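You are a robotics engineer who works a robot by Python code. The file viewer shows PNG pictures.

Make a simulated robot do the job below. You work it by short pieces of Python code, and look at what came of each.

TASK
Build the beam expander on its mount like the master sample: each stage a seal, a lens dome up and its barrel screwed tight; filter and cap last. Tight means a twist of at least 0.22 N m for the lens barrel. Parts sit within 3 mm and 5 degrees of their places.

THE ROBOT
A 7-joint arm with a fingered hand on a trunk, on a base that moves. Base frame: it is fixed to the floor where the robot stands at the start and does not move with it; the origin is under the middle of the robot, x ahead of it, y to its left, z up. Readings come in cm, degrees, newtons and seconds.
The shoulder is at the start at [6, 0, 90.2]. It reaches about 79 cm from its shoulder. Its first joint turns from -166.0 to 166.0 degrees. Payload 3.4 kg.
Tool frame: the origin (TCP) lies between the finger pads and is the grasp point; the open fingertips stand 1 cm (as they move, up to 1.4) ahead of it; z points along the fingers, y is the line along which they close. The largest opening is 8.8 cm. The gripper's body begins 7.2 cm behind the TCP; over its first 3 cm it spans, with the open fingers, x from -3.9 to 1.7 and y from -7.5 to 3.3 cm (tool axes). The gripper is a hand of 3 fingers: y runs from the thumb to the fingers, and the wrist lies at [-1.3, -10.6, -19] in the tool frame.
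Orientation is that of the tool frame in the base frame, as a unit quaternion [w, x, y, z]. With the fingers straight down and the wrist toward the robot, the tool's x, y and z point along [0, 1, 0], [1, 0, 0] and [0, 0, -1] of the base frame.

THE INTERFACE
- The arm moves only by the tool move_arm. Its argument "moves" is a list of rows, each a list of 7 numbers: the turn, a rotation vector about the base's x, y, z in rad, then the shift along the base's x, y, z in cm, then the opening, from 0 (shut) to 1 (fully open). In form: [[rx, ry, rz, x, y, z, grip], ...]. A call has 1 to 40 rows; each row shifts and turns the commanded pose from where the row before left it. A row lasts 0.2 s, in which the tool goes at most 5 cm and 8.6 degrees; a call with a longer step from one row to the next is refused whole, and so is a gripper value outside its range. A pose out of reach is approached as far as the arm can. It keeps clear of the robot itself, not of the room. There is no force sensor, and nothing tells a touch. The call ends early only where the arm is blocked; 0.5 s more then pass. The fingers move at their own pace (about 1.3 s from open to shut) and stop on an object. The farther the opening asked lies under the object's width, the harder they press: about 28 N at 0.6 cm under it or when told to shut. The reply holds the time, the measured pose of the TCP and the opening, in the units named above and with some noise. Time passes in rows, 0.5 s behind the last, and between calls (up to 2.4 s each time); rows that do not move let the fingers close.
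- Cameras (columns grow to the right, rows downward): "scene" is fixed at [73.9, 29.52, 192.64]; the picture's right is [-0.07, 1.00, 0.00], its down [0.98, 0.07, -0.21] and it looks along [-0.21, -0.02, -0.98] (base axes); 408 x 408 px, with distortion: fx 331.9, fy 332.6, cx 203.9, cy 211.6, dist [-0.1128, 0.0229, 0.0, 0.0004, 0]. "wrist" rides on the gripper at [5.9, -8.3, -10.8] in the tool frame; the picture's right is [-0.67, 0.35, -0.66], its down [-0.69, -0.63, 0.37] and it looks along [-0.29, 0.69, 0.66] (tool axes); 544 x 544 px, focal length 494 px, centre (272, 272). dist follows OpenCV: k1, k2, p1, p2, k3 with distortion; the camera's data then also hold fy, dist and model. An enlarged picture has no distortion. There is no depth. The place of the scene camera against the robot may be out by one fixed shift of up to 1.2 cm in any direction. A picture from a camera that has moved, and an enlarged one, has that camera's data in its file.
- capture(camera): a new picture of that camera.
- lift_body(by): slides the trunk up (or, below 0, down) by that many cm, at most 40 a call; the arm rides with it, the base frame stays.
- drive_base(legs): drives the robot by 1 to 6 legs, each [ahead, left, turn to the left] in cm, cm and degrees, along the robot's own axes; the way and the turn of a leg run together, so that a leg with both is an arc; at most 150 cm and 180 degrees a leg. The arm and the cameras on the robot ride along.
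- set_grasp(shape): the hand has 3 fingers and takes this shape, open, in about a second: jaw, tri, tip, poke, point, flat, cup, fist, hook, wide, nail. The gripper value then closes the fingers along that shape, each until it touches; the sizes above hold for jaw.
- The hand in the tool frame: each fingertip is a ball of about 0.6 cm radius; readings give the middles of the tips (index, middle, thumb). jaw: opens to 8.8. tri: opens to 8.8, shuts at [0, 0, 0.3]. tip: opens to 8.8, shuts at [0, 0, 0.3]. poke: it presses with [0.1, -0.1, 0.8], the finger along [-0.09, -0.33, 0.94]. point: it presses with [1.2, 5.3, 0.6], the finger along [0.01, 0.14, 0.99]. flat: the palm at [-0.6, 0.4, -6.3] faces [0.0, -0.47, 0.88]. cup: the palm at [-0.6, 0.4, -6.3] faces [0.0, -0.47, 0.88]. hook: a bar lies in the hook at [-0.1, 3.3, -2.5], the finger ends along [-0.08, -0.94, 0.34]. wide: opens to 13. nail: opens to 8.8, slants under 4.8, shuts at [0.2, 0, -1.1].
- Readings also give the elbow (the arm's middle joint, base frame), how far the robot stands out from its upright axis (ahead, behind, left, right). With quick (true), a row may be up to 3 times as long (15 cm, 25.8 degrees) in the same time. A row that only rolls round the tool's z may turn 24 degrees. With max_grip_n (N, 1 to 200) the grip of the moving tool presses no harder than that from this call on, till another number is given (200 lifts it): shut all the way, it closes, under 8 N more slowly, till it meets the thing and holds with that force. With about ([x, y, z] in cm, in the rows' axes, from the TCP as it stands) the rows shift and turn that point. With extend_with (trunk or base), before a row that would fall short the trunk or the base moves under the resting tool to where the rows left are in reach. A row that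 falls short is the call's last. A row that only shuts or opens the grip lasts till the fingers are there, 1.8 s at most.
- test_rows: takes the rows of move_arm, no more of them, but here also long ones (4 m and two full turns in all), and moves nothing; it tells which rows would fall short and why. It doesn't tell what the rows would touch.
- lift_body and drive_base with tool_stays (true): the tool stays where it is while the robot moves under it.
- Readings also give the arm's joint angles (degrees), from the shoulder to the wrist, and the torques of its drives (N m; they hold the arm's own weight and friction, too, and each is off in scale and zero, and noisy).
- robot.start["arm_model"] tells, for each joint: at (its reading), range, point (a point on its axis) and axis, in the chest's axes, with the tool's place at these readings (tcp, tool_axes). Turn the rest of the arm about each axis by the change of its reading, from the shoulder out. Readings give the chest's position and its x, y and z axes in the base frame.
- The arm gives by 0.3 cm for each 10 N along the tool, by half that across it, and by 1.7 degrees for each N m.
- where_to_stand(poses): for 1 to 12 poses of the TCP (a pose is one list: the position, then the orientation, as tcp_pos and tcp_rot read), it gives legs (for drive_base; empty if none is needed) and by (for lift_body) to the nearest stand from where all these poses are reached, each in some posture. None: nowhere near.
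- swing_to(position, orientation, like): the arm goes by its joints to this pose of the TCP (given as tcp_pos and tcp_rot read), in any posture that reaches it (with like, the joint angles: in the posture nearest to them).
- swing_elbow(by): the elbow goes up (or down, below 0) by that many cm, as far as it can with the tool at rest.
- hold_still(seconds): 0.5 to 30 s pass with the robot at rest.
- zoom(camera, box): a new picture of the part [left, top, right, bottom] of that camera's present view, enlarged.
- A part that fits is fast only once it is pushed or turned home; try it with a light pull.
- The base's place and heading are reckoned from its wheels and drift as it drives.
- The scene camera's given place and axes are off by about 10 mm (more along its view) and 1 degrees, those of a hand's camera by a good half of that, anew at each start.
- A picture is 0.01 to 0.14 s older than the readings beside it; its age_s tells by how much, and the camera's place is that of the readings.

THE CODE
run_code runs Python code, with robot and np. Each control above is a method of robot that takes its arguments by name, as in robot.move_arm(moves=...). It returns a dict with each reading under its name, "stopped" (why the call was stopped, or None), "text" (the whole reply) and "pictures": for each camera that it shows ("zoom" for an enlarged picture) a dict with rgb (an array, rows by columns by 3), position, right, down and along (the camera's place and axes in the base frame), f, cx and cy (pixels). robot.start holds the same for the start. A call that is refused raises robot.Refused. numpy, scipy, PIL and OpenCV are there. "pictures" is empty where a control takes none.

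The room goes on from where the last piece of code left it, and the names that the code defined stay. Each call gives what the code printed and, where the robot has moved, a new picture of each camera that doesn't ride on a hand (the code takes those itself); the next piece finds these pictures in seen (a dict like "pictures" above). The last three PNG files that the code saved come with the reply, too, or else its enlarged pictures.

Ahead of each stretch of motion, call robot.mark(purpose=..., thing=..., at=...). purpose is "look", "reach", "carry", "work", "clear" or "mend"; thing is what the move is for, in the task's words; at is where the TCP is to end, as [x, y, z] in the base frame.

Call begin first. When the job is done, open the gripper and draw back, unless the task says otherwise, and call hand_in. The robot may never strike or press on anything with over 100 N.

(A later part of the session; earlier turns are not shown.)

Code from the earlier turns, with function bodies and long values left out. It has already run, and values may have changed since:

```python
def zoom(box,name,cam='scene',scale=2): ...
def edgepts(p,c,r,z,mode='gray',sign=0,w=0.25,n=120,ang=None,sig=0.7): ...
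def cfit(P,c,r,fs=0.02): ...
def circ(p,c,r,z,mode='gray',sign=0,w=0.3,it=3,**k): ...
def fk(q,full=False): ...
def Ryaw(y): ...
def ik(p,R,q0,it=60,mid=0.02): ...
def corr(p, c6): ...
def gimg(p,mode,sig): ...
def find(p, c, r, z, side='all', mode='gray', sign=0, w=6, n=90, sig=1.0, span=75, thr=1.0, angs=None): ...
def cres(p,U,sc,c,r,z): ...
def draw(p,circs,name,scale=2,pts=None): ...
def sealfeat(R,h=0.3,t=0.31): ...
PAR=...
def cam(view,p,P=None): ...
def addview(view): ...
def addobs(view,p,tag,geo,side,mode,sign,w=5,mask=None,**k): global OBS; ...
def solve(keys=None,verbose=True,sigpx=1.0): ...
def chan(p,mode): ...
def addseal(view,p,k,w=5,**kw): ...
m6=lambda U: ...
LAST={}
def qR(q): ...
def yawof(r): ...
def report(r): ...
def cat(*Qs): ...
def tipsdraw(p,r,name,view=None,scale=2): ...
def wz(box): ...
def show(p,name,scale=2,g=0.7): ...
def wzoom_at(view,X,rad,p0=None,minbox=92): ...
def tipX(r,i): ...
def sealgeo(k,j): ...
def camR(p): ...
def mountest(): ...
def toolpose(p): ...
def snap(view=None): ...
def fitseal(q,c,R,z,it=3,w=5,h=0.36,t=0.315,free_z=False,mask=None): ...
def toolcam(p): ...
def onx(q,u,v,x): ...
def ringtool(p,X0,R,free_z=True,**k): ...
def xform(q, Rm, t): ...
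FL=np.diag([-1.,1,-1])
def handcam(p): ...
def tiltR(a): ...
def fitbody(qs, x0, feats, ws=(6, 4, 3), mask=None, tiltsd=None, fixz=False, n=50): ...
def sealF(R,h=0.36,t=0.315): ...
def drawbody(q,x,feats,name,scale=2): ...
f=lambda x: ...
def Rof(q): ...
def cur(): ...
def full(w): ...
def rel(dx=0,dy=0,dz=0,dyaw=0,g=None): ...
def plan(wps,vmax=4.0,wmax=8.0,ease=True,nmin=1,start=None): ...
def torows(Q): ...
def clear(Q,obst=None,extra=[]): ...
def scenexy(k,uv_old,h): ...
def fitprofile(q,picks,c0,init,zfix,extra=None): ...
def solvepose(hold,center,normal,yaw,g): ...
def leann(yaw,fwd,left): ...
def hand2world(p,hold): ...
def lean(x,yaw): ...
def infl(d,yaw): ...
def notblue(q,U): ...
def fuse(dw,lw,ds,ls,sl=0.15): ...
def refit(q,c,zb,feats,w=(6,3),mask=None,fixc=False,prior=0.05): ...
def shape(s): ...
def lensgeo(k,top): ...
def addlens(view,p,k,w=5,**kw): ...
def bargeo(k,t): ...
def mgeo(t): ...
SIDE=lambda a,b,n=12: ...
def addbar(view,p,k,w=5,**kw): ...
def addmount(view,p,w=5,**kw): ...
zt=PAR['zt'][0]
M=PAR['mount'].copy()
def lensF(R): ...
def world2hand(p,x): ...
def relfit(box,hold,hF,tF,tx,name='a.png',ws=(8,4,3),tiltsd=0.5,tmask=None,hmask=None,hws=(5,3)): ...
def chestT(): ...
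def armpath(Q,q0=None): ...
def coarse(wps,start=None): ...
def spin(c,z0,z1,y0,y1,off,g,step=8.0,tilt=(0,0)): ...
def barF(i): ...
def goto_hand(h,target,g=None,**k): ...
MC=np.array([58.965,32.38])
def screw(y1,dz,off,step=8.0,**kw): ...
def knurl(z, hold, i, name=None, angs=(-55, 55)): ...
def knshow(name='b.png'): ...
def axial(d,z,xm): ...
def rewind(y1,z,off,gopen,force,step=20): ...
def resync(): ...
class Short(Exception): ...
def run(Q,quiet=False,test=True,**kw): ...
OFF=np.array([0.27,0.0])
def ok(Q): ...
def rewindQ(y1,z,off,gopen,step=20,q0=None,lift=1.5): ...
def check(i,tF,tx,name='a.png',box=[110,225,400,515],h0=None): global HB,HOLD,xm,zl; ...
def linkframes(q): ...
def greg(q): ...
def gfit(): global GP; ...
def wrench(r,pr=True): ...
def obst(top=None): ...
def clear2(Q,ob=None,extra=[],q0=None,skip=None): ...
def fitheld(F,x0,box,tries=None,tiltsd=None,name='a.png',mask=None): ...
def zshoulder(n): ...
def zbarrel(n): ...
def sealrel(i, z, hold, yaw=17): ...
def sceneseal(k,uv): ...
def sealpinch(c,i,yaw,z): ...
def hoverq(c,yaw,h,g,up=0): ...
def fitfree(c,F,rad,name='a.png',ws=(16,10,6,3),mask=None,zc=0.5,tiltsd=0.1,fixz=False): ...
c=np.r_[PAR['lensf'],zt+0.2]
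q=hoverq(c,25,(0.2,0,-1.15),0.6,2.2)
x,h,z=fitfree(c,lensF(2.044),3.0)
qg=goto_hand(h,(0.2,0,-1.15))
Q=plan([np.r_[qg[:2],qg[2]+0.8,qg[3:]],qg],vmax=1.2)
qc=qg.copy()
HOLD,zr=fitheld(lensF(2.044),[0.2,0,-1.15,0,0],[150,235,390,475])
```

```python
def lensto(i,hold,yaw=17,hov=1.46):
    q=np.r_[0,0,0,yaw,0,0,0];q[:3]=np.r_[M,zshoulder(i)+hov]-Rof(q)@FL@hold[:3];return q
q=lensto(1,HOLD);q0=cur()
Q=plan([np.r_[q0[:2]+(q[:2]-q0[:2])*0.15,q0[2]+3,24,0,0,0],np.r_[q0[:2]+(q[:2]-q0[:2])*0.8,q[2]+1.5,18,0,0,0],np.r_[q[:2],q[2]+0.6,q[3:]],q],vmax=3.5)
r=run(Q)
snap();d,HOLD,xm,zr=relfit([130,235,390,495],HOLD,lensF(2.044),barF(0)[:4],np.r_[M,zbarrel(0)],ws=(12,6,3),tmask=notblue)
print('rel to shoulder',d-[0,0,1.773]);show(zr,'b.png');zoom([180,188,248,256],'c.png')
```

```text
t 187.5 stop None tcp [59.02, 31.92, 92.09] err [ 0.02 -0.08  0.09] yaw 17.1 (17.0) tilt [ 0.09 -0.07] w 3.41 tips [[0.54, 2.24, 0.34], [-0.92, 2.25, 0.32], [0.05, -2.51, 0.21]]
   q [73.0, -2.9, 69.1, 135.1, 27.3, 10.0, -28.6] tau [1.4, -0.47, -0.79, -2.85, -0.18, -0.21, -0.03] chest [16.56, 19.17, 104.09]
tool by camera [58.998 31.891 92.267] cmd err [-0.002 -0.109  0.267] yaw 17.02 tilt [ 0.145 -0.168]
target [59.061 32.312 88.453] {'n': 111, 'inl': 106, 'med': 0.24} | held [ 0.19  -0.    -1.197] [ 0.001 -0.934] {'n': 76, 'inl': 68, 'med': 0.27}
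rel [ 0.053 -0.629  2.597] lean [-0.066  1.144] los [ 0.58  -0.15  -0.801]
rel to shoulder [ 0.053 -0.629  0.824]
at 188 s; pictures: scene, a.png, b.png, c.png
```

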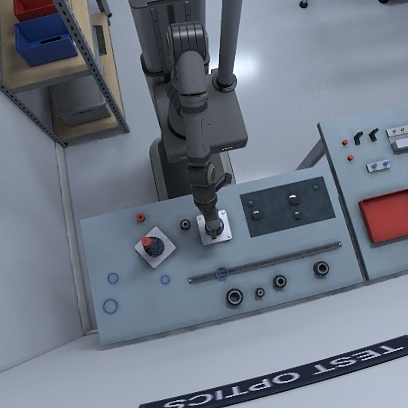

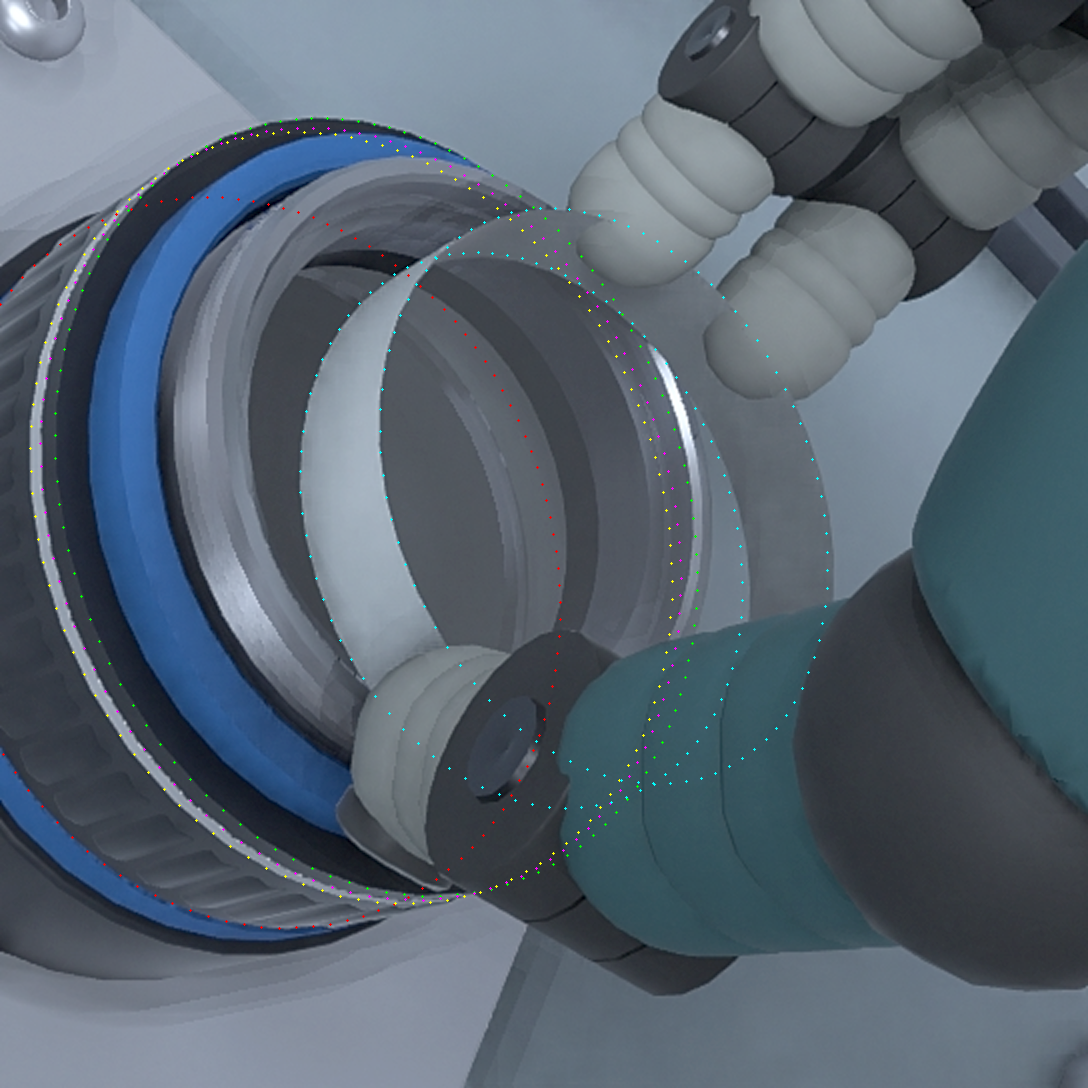

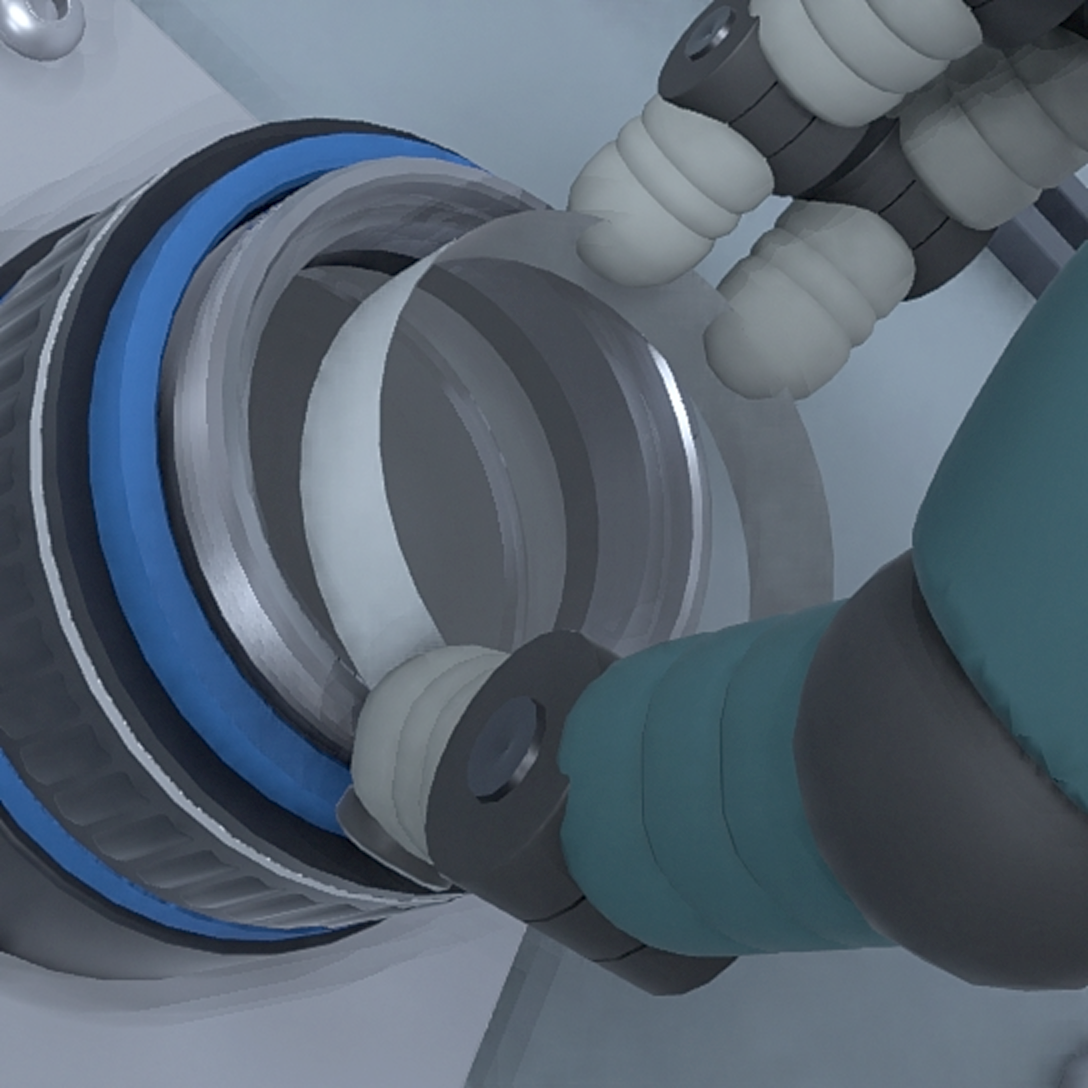

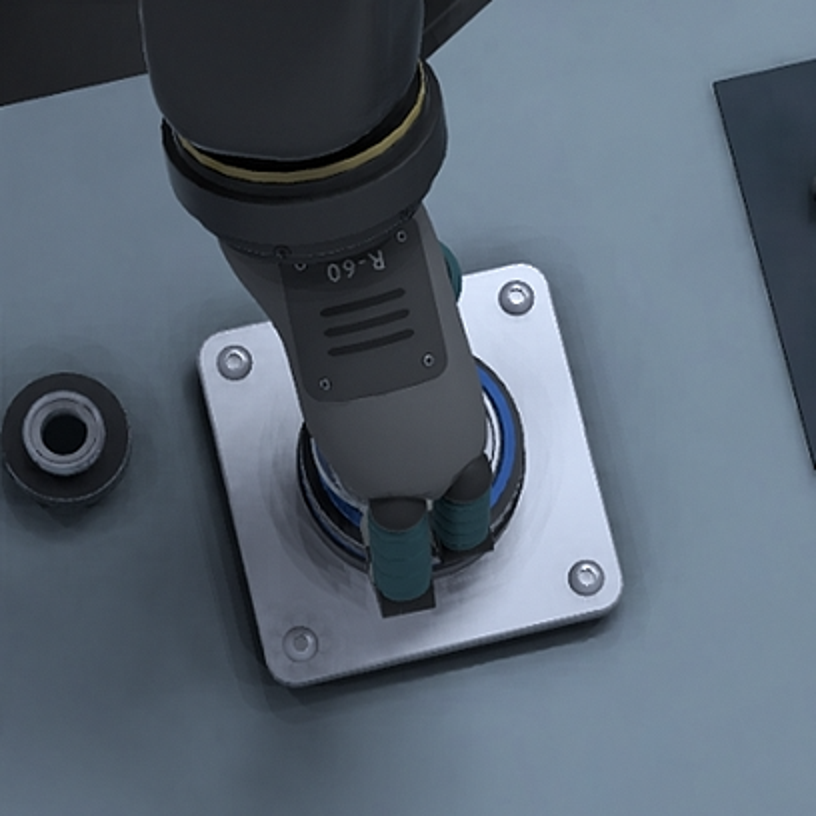

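```python
def lensto(i,hold,yaw=17,hov=1.46):
    q=np.r_[0.,0,0,yaw,0,0,0];q[:3]=np.r_[M,zshoulder(i)+hov]-Rof(q)@FL@hold[:3];return q
wrench(LAST)
r=run(plan([rel(0,0.05,0.5),rel(-0.05,0.6,0.55)],vmax=0.4,ease=False))
def lensrel(i,box=[130,235,390,495],name='a.png'):
    global HOLD,zr,xm
    snap();d,HOLD,xm,zr=relfit(box,HOLD,lensF(2.344-0.3*i),barF(i-1)[:4],np.r_[M,zbarrel(i-1)],ws=(12,6,3),tmask=notblue,name=name)
    d=d-[0,0,1.773];print('rel to shoulder',d);return d
d=lensrel(1);zoom([180,188,248,256],'c.png')
```

```text
t 187.5 hand pushes (tool x,y,z) N [-1.6  1.3  5.2] clockwise twist 0.05 +- 0.11
t 188.7 stop None tcp [59.05, 32.54, 92.57] err [ 0.1  -0.06  0.02] yaw 17.1 (17.0) tilt [ 0.02 -0.16] w 3.48 tips [[0.49, 2.08, 0.25], [-0.92, 2.25, 0.32], [-0.04, -2.44, 0.19]]
   q [74.9, -5.0, 71.9, 134.5, 30.1, 11.4, -29.5] tau [0.73, -0.05, -0.44, -4.26, -0.07, -0.36, 0.04] chest [16.59, 19.15, 104.04]
tool by camera [59.005 32.488 92.512] cmd err [ 0.055 -0.112 -0.038] yaw 16.98 tilt [-0.021 -0.203]
target [59.102 32.284 88.304] {'n': 119, 'inl': 110, 'med': 0.25} | held [ 0.244 -0.12  -1.132] [-0.274 -0.121] {'n': 76, 'inl': 71, 'med': 0.15}
rel [-0.084 -0.093  3.055] lean [0.379 0.316] los [ 0.565 -0.182 -0.805]
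rel to shoulder [-0.084 -0.093  1.282]
at 189 s; pictures: scene, a.png, c.png
```

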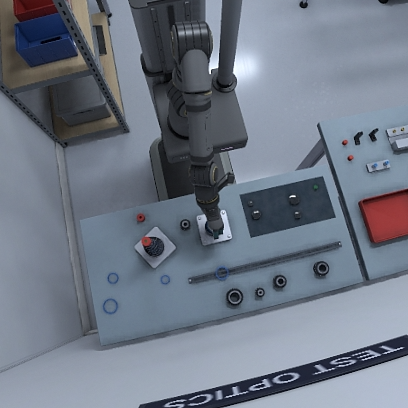

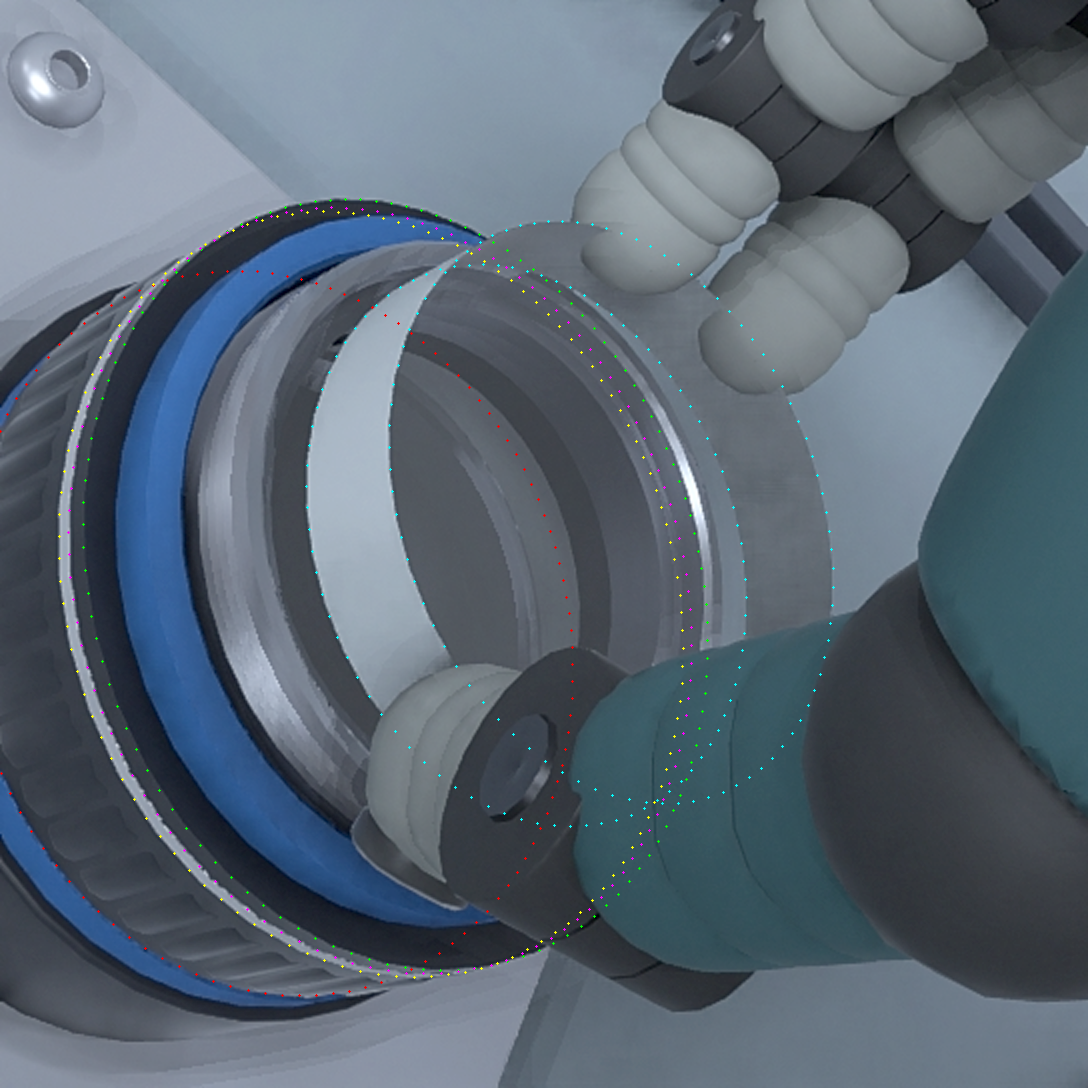

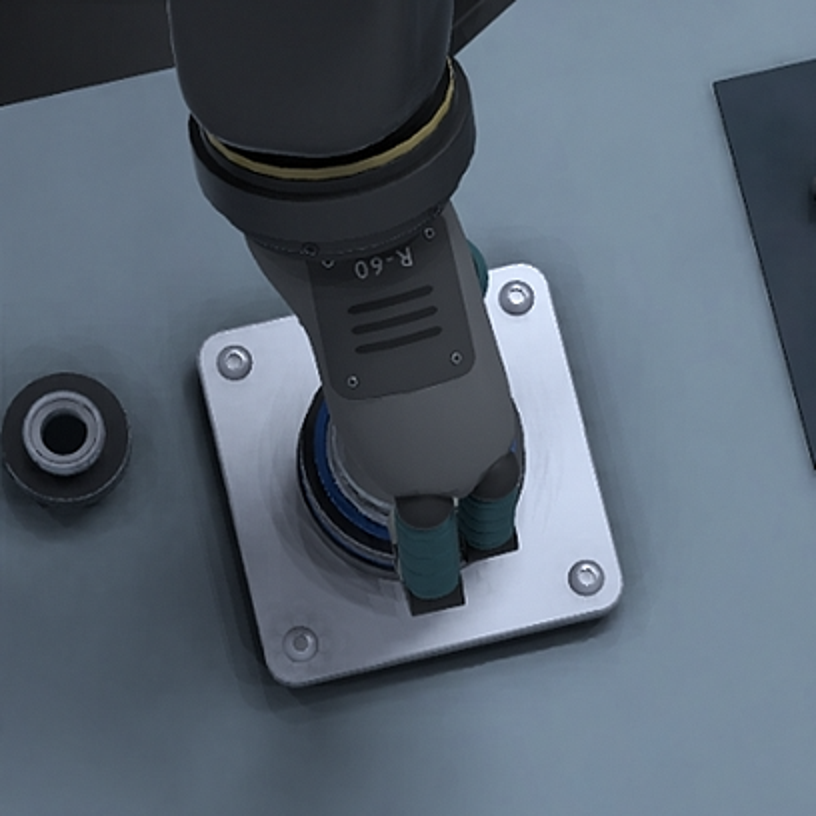

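```python
r=run(plan([rel(0.08,0.085,-0.2),rel(0.085,0.09,-0.38)],vmax=0.25,ease=False))
d=lensrel(1);show(zr,'b.png');wrench(LAST)
```

```text
t 190.3 stop None tcp [59.06, 32.54, 92.16] err [ 0.02 -0.15 -0.01] yaw 17.1 (17.0) tilt [ 0.02 -0.16] w 3.39 tips [[0.49, 2.28, 0.28], [-0.92, 2.25, 0.32], [0.07, -2.49, 0.27]]
   q [82.0, -3.2, 79.6, 134.7, 24.1, 9.6, -24.1] tau [0.59, 0.48, -0.24, -3.73, -0.04, -0.3, 0.04] chest [16.59, 19.15, 104.04]
tool by camera [59.036 32.689 92.052] cmd err [ 0.001 -0.001 -0.118] yaw 17.06 tilt [ 0.066 -0.098]
target [59.086 32.365 88.38 ] {'n': 113, 'inl': 110, 'med': 0.24} | held [ 0.267 -0.061 -1.233] [ 0.115 -0.492] {'n': 54, 'inl': 41, 'med': 0.26}
rel [0.028 0.028 2.416] lean [-0.126  0.611] los [ 0.578 -0.192 -0.793]
rel to shoulder [0.028 0.028 0.643]
t 190.3 hand pushes (tool x,y,z) N [0.3 2.  3.4] clockwise twist 0.03 +- 0.11
at 190 s; pictures: scene, a.png, b.png
```

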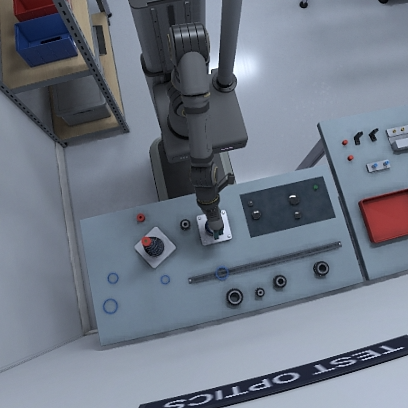

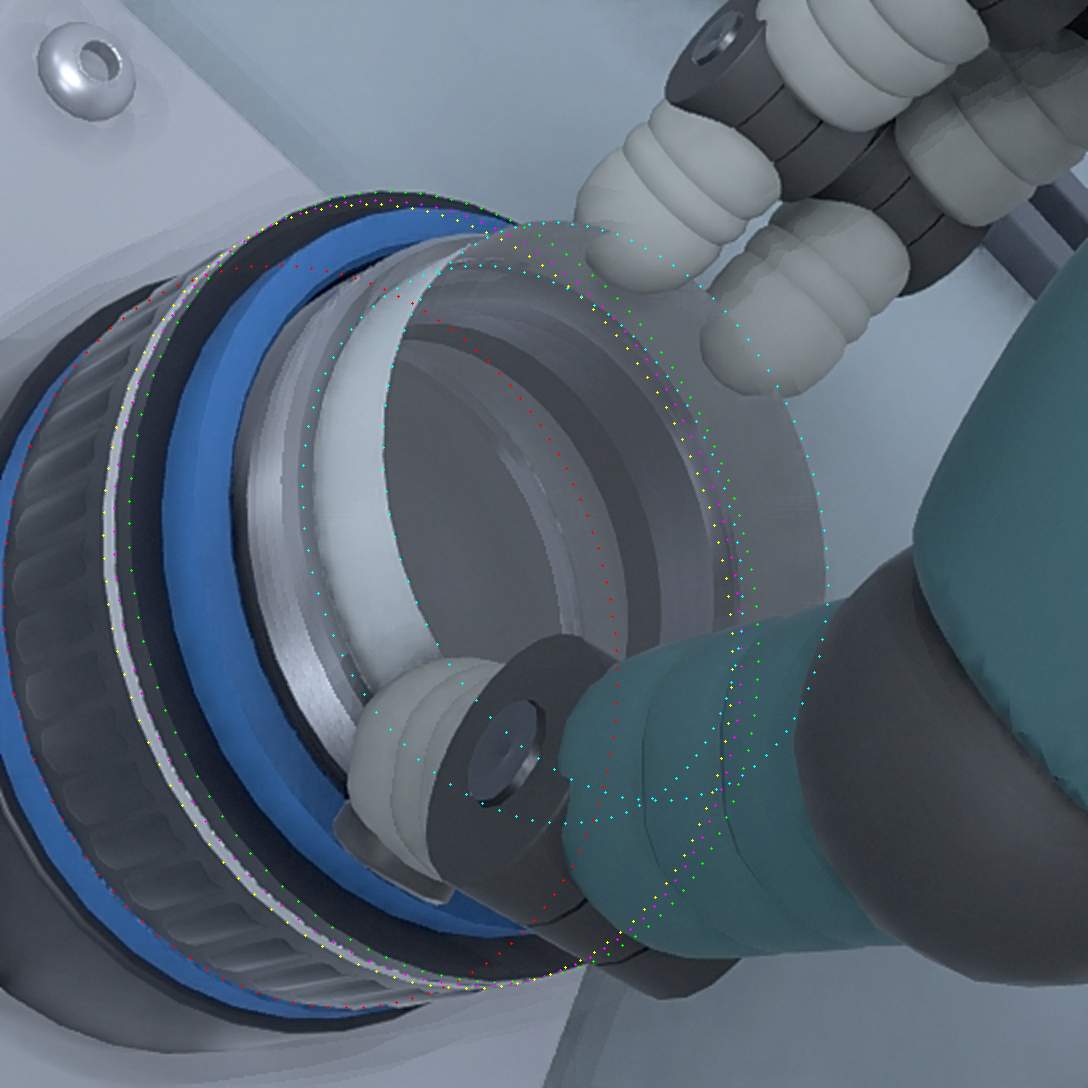

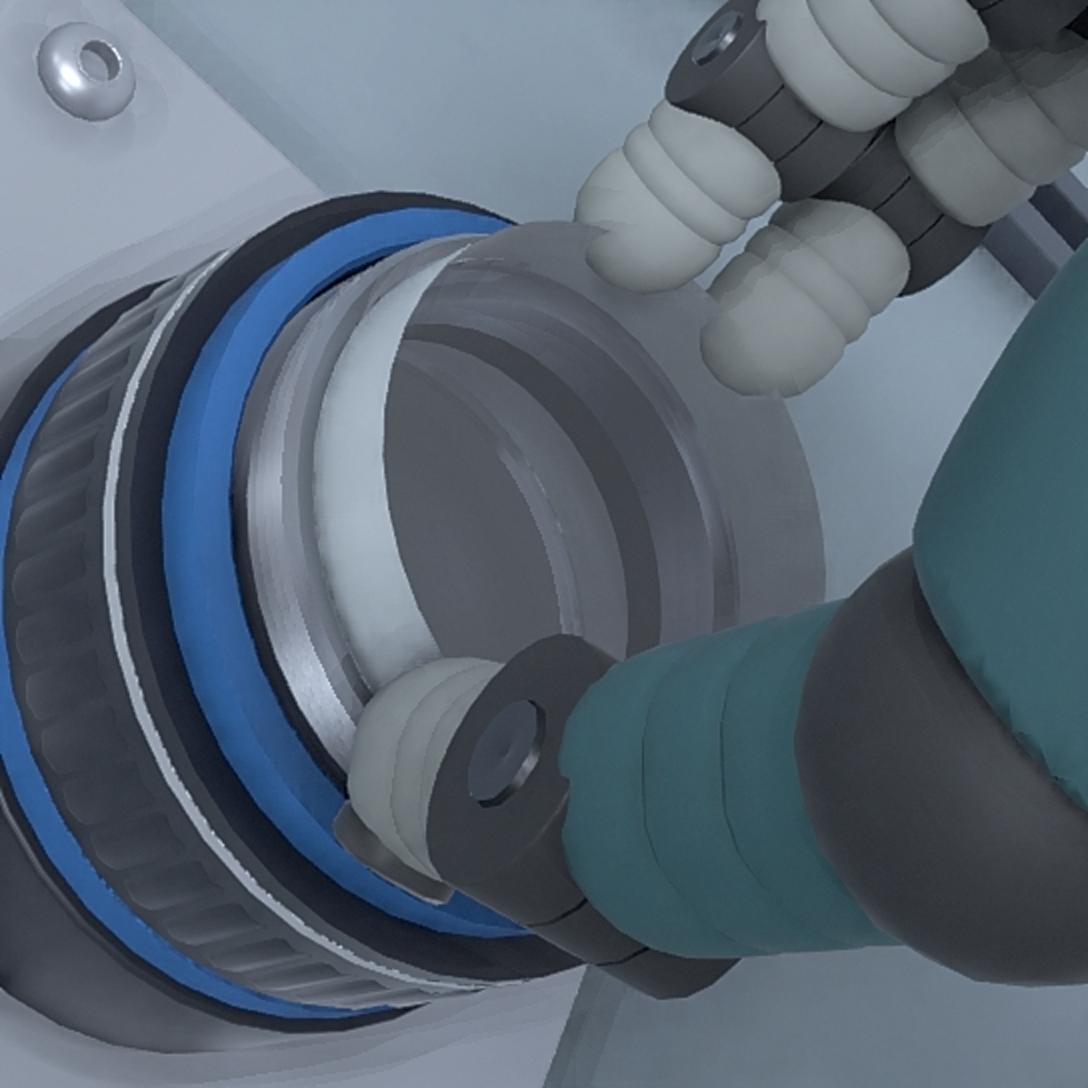

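```python
q0=cur();q1=rel(0,0,-0.07)
r=run(np.array([q0,q1]),quiet=True)
robot.mark(purpose='clear',thing='second lens',at=list(q1[:3]+[0,0,2.2]))
qo=rel(g=0.56);q2=qo.copy();q2[2]+=2.2;q2[4]=0.66
r=run(cat(np.array([q1,qo]),plan([q2],vmax=1.2,start=qo)))
def seated(i,box=[90,235,390,535]):
    snap();z=wz(box);qw=corr(z,PAR['cw']);F=barF(i-1)[:4]
    xb,info=fitbody(qw,np.r_[M,zbarrel(i-1),0,0],F,ws=(12,6,3),tiltsd=0.1,mask=notblue)
    R=2.344-0.3*i;L=[lensF(R)[0],lensF(R)[2]]
    xl,i2=fitbody(qw,np.r_[xb[:3]+[0,0,1.773+0.58],0,0],L,ws=(6,4,3),tiltsd=3)
    print('lens',xl[:3]-xb[:3]-[0,0,1.773],np.degrees(xl[3:]),i2);axial(xl[:3]-xb[:3]-[0,0,1.773],z,xl)
    draw(qw,[(xb[:2],R,xb[2]+1.773+0.58+0.98)],'a.png');return z
z=seated(1);show(z,'b.png')
```

```text
t 192.7 stop None tcp [59.01, 32.7, 94.17] err [-0.03  0.01 -0.13] yaw 17.1 (17.0) tilt [ 0.18 -0.14] w 5.82 tips [[0.55, 3.47, 0.28], [-0.86, 3.61, 0.33], [-0.03, -3.46, 0.29]]
   q [64.5, -7.8, 60.8, 133.4, 31.1, 15.2, -29.5] tau [0.1, -1.57, -1.15, -4.19, 0.08, -0.2, -0.02] chest [16.58, 19.16, 104.06]
tool by camera [58.908 32.57  94.24 ] cmd err [-0.127 -0.12  -0.06 ] yaw 17.03 tilt [ 0.131 -0.23 ]
lens [-0.065  0.038  0.725] [-1.183  0.457] {'n': 47, 'inl': 47, 'med': 0.02}
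on axis: height 0.631, side 0.016
at 193 s; pictures: scene, a.png, b.png
```

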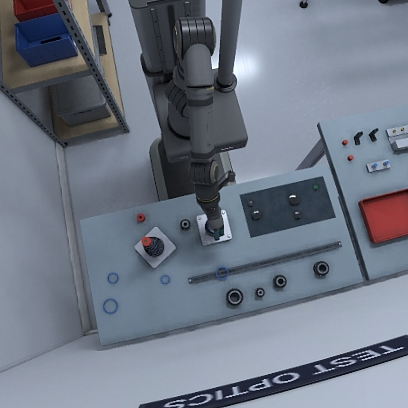

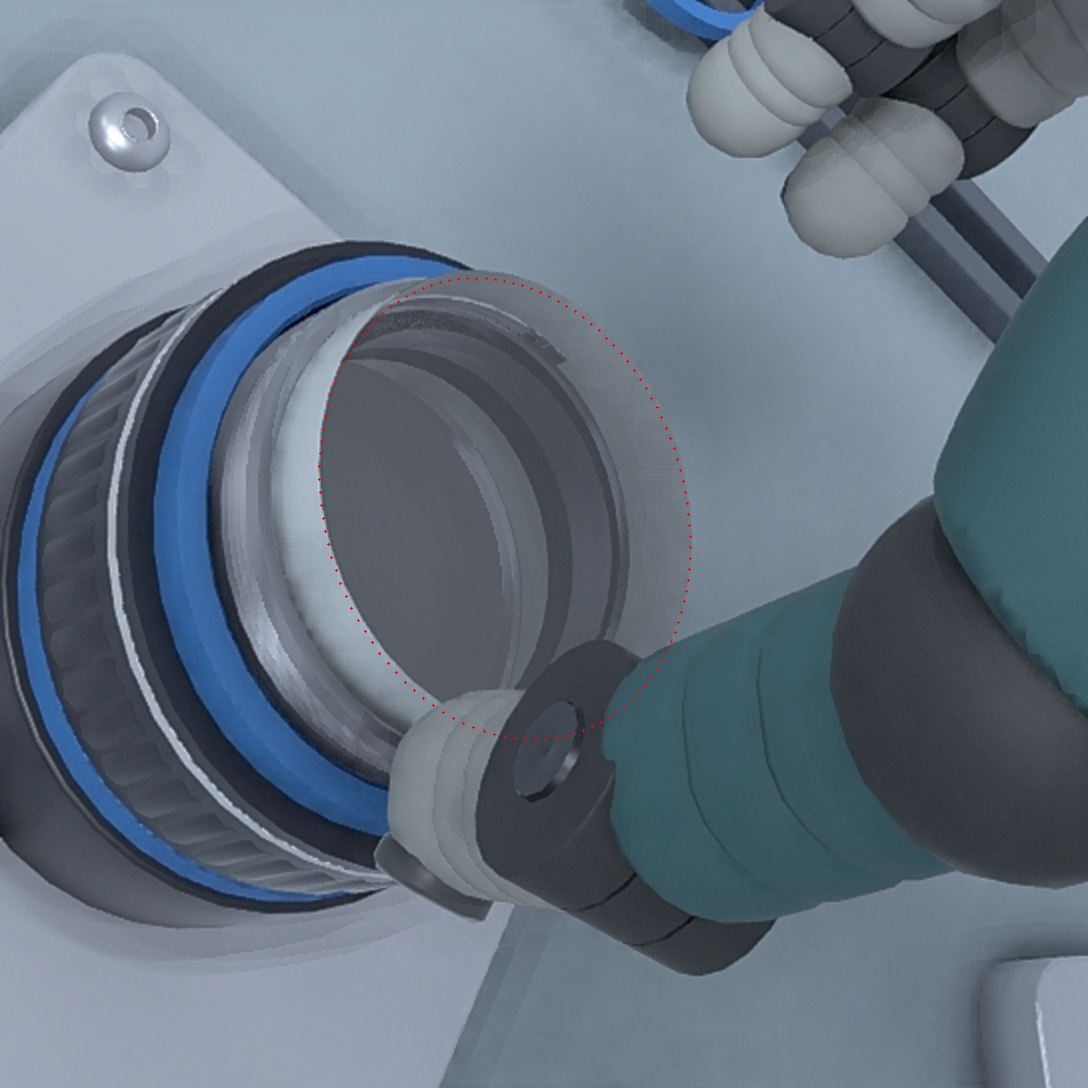

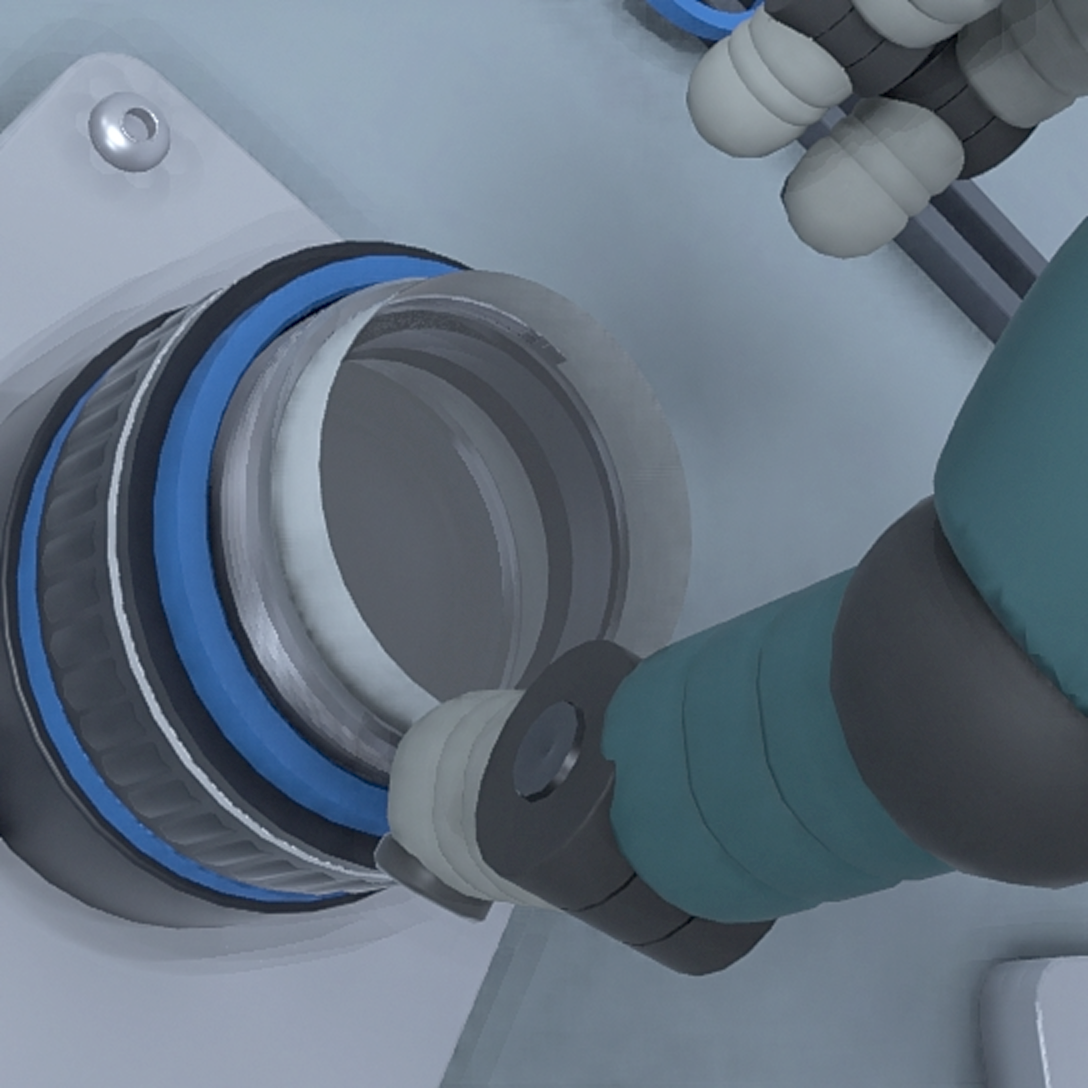

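```python
STAGE=1
c=np.r_[PAR['barB'],zt]
for y in [17,35,50,65]:
    q=hoverq(c,y,(0.2,-0.05,-1.3),0.76,3.2);q0=cur()
    Q=plan([np.r_[q0[:2]+(q[:2]-q0[:2])*0.35,95.2,(17*2+y)/3,0.72,0,0],np.r_[q0[:2]+(q[:2]-q0[:2])*0.9,91.5,y-2,0.76,0,0],q])
    print(y,ok(Q),clear2(cat(Q,plan([q-[0,0,3.2,0,0,0,0]],start=q)),skip=(1,99)))
print(MC,OFF,[zshoulder(i) for i in range(7)],[zbarrel(i) for i in range(6)])
```

```text
17 True ('n', 9, 'sample', (15.6, 3, [-1, -6.5, -13.5]), 'stack', (1.7, 0, [0, np.float64(-3.577323955725685), 0.0]), 'forearm', (12.2, 9), 'ikerr', 0.0, array([ 20.,  56.,  36.,  69., -53.,  30.,  31.]))
35 True ('n', 9, 'sample', (14.6, 9, [-1.3, -10.6, -19]), 'stack', (1.7, 0, [0, np.float64(-3.5773341889514696), 0.0]), 'forearm', (10.8, 9), 'ikerr', 0.0, array([ 27.,  62.,  45.,  65., -40.,  32.,  -3.]))
50 True ('n', 9, 'sample', (13.1, 5, [-1.3, -10.6, -19]), 'stack', (1.7, 0, [0, np.float64(-3.5773427472010866), 0.0]), 'forearm', (8.6, 9), 'ikerr', 0.0, array([ 29.,  69.,  52.,  57., -32.,  40., -29.]))
65 True ('n', 9, 'sample', (12.1, 5, [-1.3, -10.6, -19]), 'stack', (1.7, 0, [0, np.float64(-3.58318403529956), 0.0]), 'forearm', (7.7, 9), 'ikerr', 0.0, array([ 26.,  75.,  56.,  42., -26.,  54., -52.]))
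[58.965 32.38 ] [0.27 0.  ] [np.float64(87.98079268522119), np.float64(90.17879268522118), np.float64(92.37679268522119), np.float64(94.57479268522118), np.float64(96.77279268522119), np.float64(98.97079268522118), np.float64(101.16879268522119)] [np.float64(88.40579268522119), np.float64(90.60379268522118), np.float64(92.80179268522119), np.float64(94.99979268522118), np.float64(97.19779268522119), np.float64(99.39579268522118)]
at 193 s; pictures: scene
```

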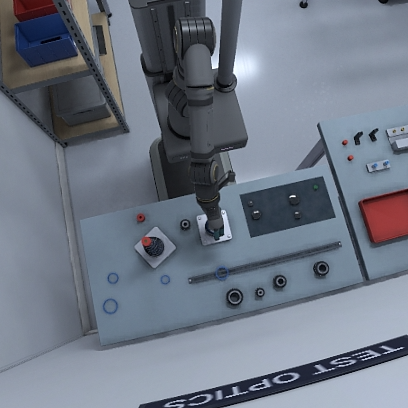

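```python
y=35;q=hoverq(c,y,(0.2,-0.05,-1.3),0.76,3.0);q0=cur()
robot.mark(purpose='reach',thing='second lens barrel',at=list(q[:3]-[0,0,3.0]))
Q=plan([np.r_[q0[:2]+(q[:2]-q0[:2])*0.35,95.0,(17*2+y)/3,0.72,0,0],np.r_[q0[:2]+(q[:2]-q0[:2])*0.9,91.5,y-2,0.76,0,0],q])
r=run(Q)
x,h,z=fitfree(c,barF(1),3.6,zc=1.2)
```

```text
t 195.6 stop None tcp [80.94, 40.28, 89.47] err [ 0.15 -0.07  0.14] yaw 35.1 (35.0) tilt [-0.41 -0.04] w 6.78 tips [[0.49, 3.91, 0.32], [-0.9, 3.92, 0.3], [-0.03, -3.98, 0.25]]
   q [28.2, 59.6, 47.3, 63.6, -38.5, 36.0, -4.8] tau [0.42, -12.75, 3.73, -3.91, 0.08, -0.25, -0.01] chest [16.7, 19.28, 104.14]
tool by camera [80.922 40.271 89.501] cmd err [ 0.127 -0.074  0.176] yaw 35.22 tilt [-0.298 -0.051]
world [80.923 40.209 85.019] {'n': 249, 'inl': 241, 'med': 0.23} hand [ 0.023 -0.058 -4.46 ]
at 196 s; pictures: scene, a.png
```

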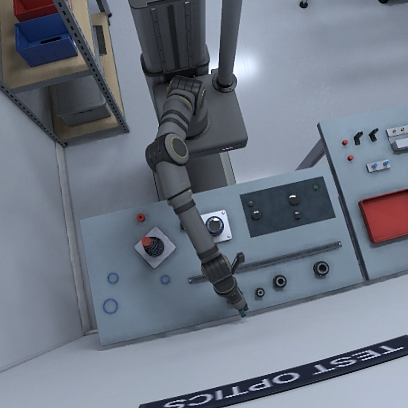

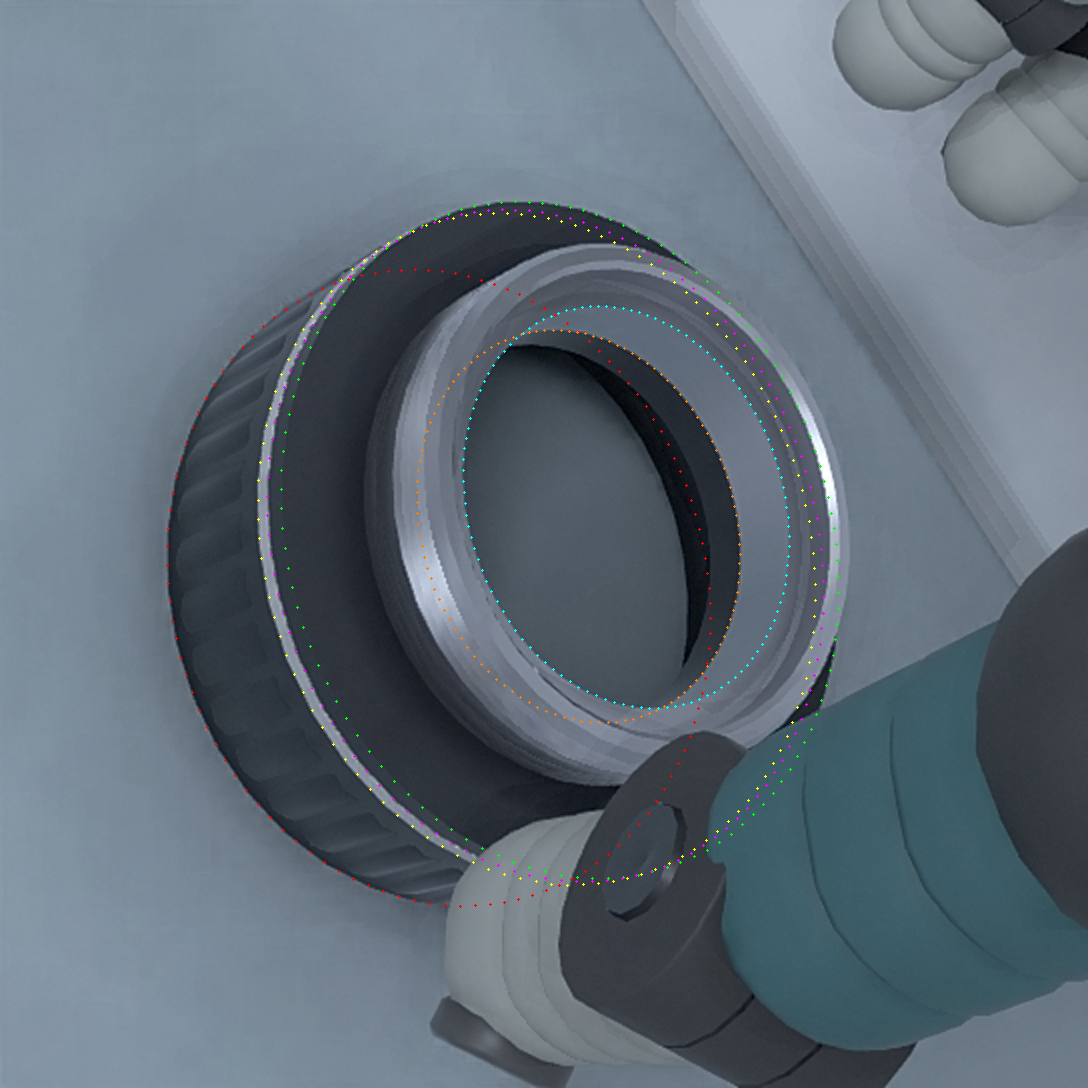

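```python
qg=goto_hand(h,(0.2,-0.05,-1.3));print(qg)
Q=plan([np.r_[qg[:2],qg[2]+1.2,qg[3:]],qg],vmax=1.5);qc=qg.copy();qc[4]=0
r=run(cat(Q,np.array([qg,qg,qc,qc])),max_grip_n=15)
robot.mark(purpose='carry',thing='second lens barrel',at=[M[0],M[1],zshoulder(1)+2.1])
r=run(plan([rel(0,0,2.0)],vmax=1.2))
snap();HOLD,zr=fitheld(barF(1),[0.2,-0.05,-1.3,0,0],[120,215,420,515])
def barto(i,hold,yaw=150,hov=2.4):
    q=np.r_[0.,0,0,yaw,0,0,0];q[:3]=np.r_[M,zshoulder(i)+hov]-Rof(q)@FL@hold[:3];return q
q=barto(1,HOLD);q0=cur()
Q=plan([np.r_[q0[:2]+(q[:2]-q0[:2])*0.2,q[2]-0.5,55,0,0,0],np.r_[q0[:2]+(q[:2]-q0[:2])*0.7,q[2]+1.6,105,0,0,0],np.r_[q[:2],q[2]+0.8,143,0,0,0],q],vmax=3.5)
print(q,ok(Q),clear2(Q,skip=(0,len(Q)-4),extra=[([0,0,0.4],2.8)]))
```

```text
[80.687 40.485 86.166 35.     0.76   0.     0.   ]
t 198.3 stop None tcp [80.78, 40.43, 86.21] err [ 0.09 -0.06  0.04] yaw 35.1 (35.0) tilt [-0.41 -0.04] w 4.48 tips [[0.51, 2.71, 0.28], [-0.98, 2.65, 0.27], [0.02, -3.08, 0.28]]
   q [27.4, 61.9, 45.0, 65.0, -39.5, 31.8, -4.0] tau [0.42, -12.41, 3.55, -3.67, -0.03, -0.39, 0.02] chest [16.7, 19.29, 104.14]
t 199.3 stop None tcp [80.63, 40.58, 88.22] err [-0.06  0.09  0.05] yaw 35.1 (35.0) tilt [-0.41 -0.04] w 4.39 tips [[0.54, 2.61, 0.35], [-0.98, 2.65, 0.27], [0.1, -3.16, 0.26]]
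   q [27.6, 60.1, 45.9, 64.6, -38.5, 34.0, -4.3] tau [0.41, -12.89, 3.77, -3.76, 0.0, -0.31, -0.02] chest [16.7, 19.29, 104.14]
tool by camera [80.696 40.49  88.127] cmd err [ 0.009  0.004 -0.039] yaw 35.14 tilt [-0.275 -0.151]
held [ 0.314 -0.169 -1.201] [ 0.307 -0.066] {'n': 196, 'inl': 188, 'med': 0.24}
[ 58.757  32.1    93.78  150.      0.      0.      0.   ] True ('n', 16, 'sample', (6.6, 16, [5.9, -8.3, -10.8]), 'stack', (-0.2, 12, [0, 0, 0.4]), 'forearm', (9.9, 10), 'ikerr', 0.0, array([  53.,   60.,   75.,   83.,  -24.,   94., -112.]))
at 199 s; pictures: scene, a.png
```

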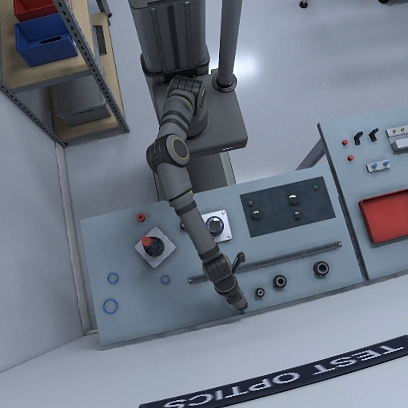

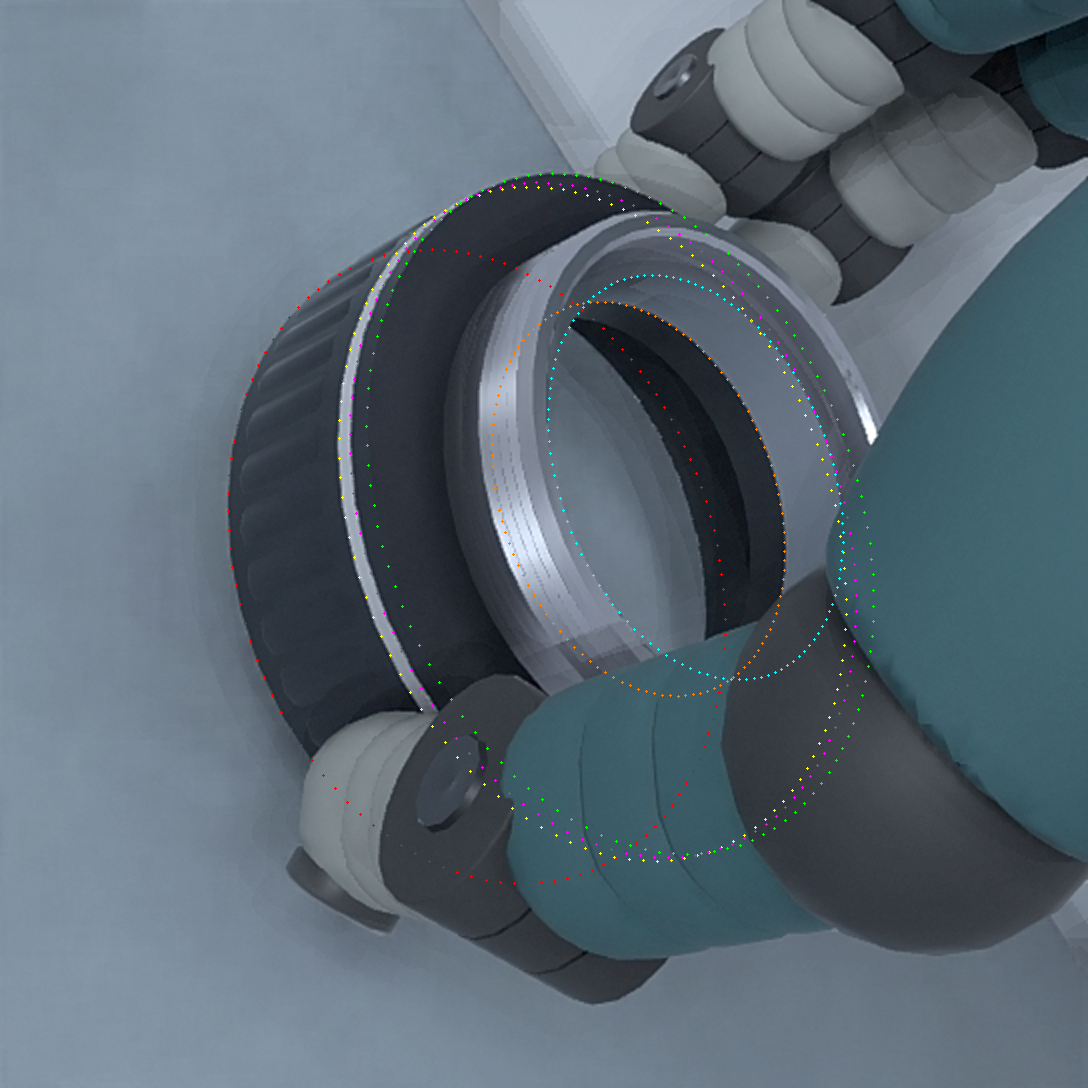

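```python
r=run(Q)
def barrel_rel(i,box=[110,215,420,525],name='a.png'):
    global HOLD,zr,xm
    snap();d,HOLD,xm,zr=relfit(box,HOLD,barF(i),barF(i-1)[:4],np.r_[M,zbarrel(i-1)],ws=(12,6,3),tmask=notblue,name=name)
    d=d-[0,0,1.773];print('rel to shoulder',d);return d
d=barrel_rel(1);zoom([180,188,248,256],'c.png')
```

```text
t 203.0 stop None tcp [58.69, 31.93, 93.63] err [-0.07 -0.17 -0.15] yaw 150.1 (150.0) tilt [-0.21  0.14] w 4.36 tips [[0.54, 2.61, 0.35], [-1.01, 2.64, 0.51], [-0.01, -3.16, 0.22]]
   q [54.6, 70.0, 84.8, 82.8, -33.6, 98.0, -104.7] tau [-0.09, -10.11, 5.72, -1.01, 0.31, 0.34, -0.04] chest [16.68, 19.26, 104.13]
tool by camera [58.644 31.896 93.694] cmd err [-0.112 -0.204 -0.086] yaw 150.08 tilt [-0.221  0.136]
target [58.85  32.258 88.313] {'n': 118, 'inl': 106, 'med': 0.23} | held [ 0.32  -0.158 -1.244] [0.219 1.185] {'n': 194, 'inl': 183, 'med': 0.21}
rel [ 0.065 -0.104  4.113] lean [-0.452 -1.168] los [-0.237  0.517 -0.823]
rel to shoulder [ 0.065 -0.104  2.34 ]
at 203 s; pictures: scene, a.png, c.png
```

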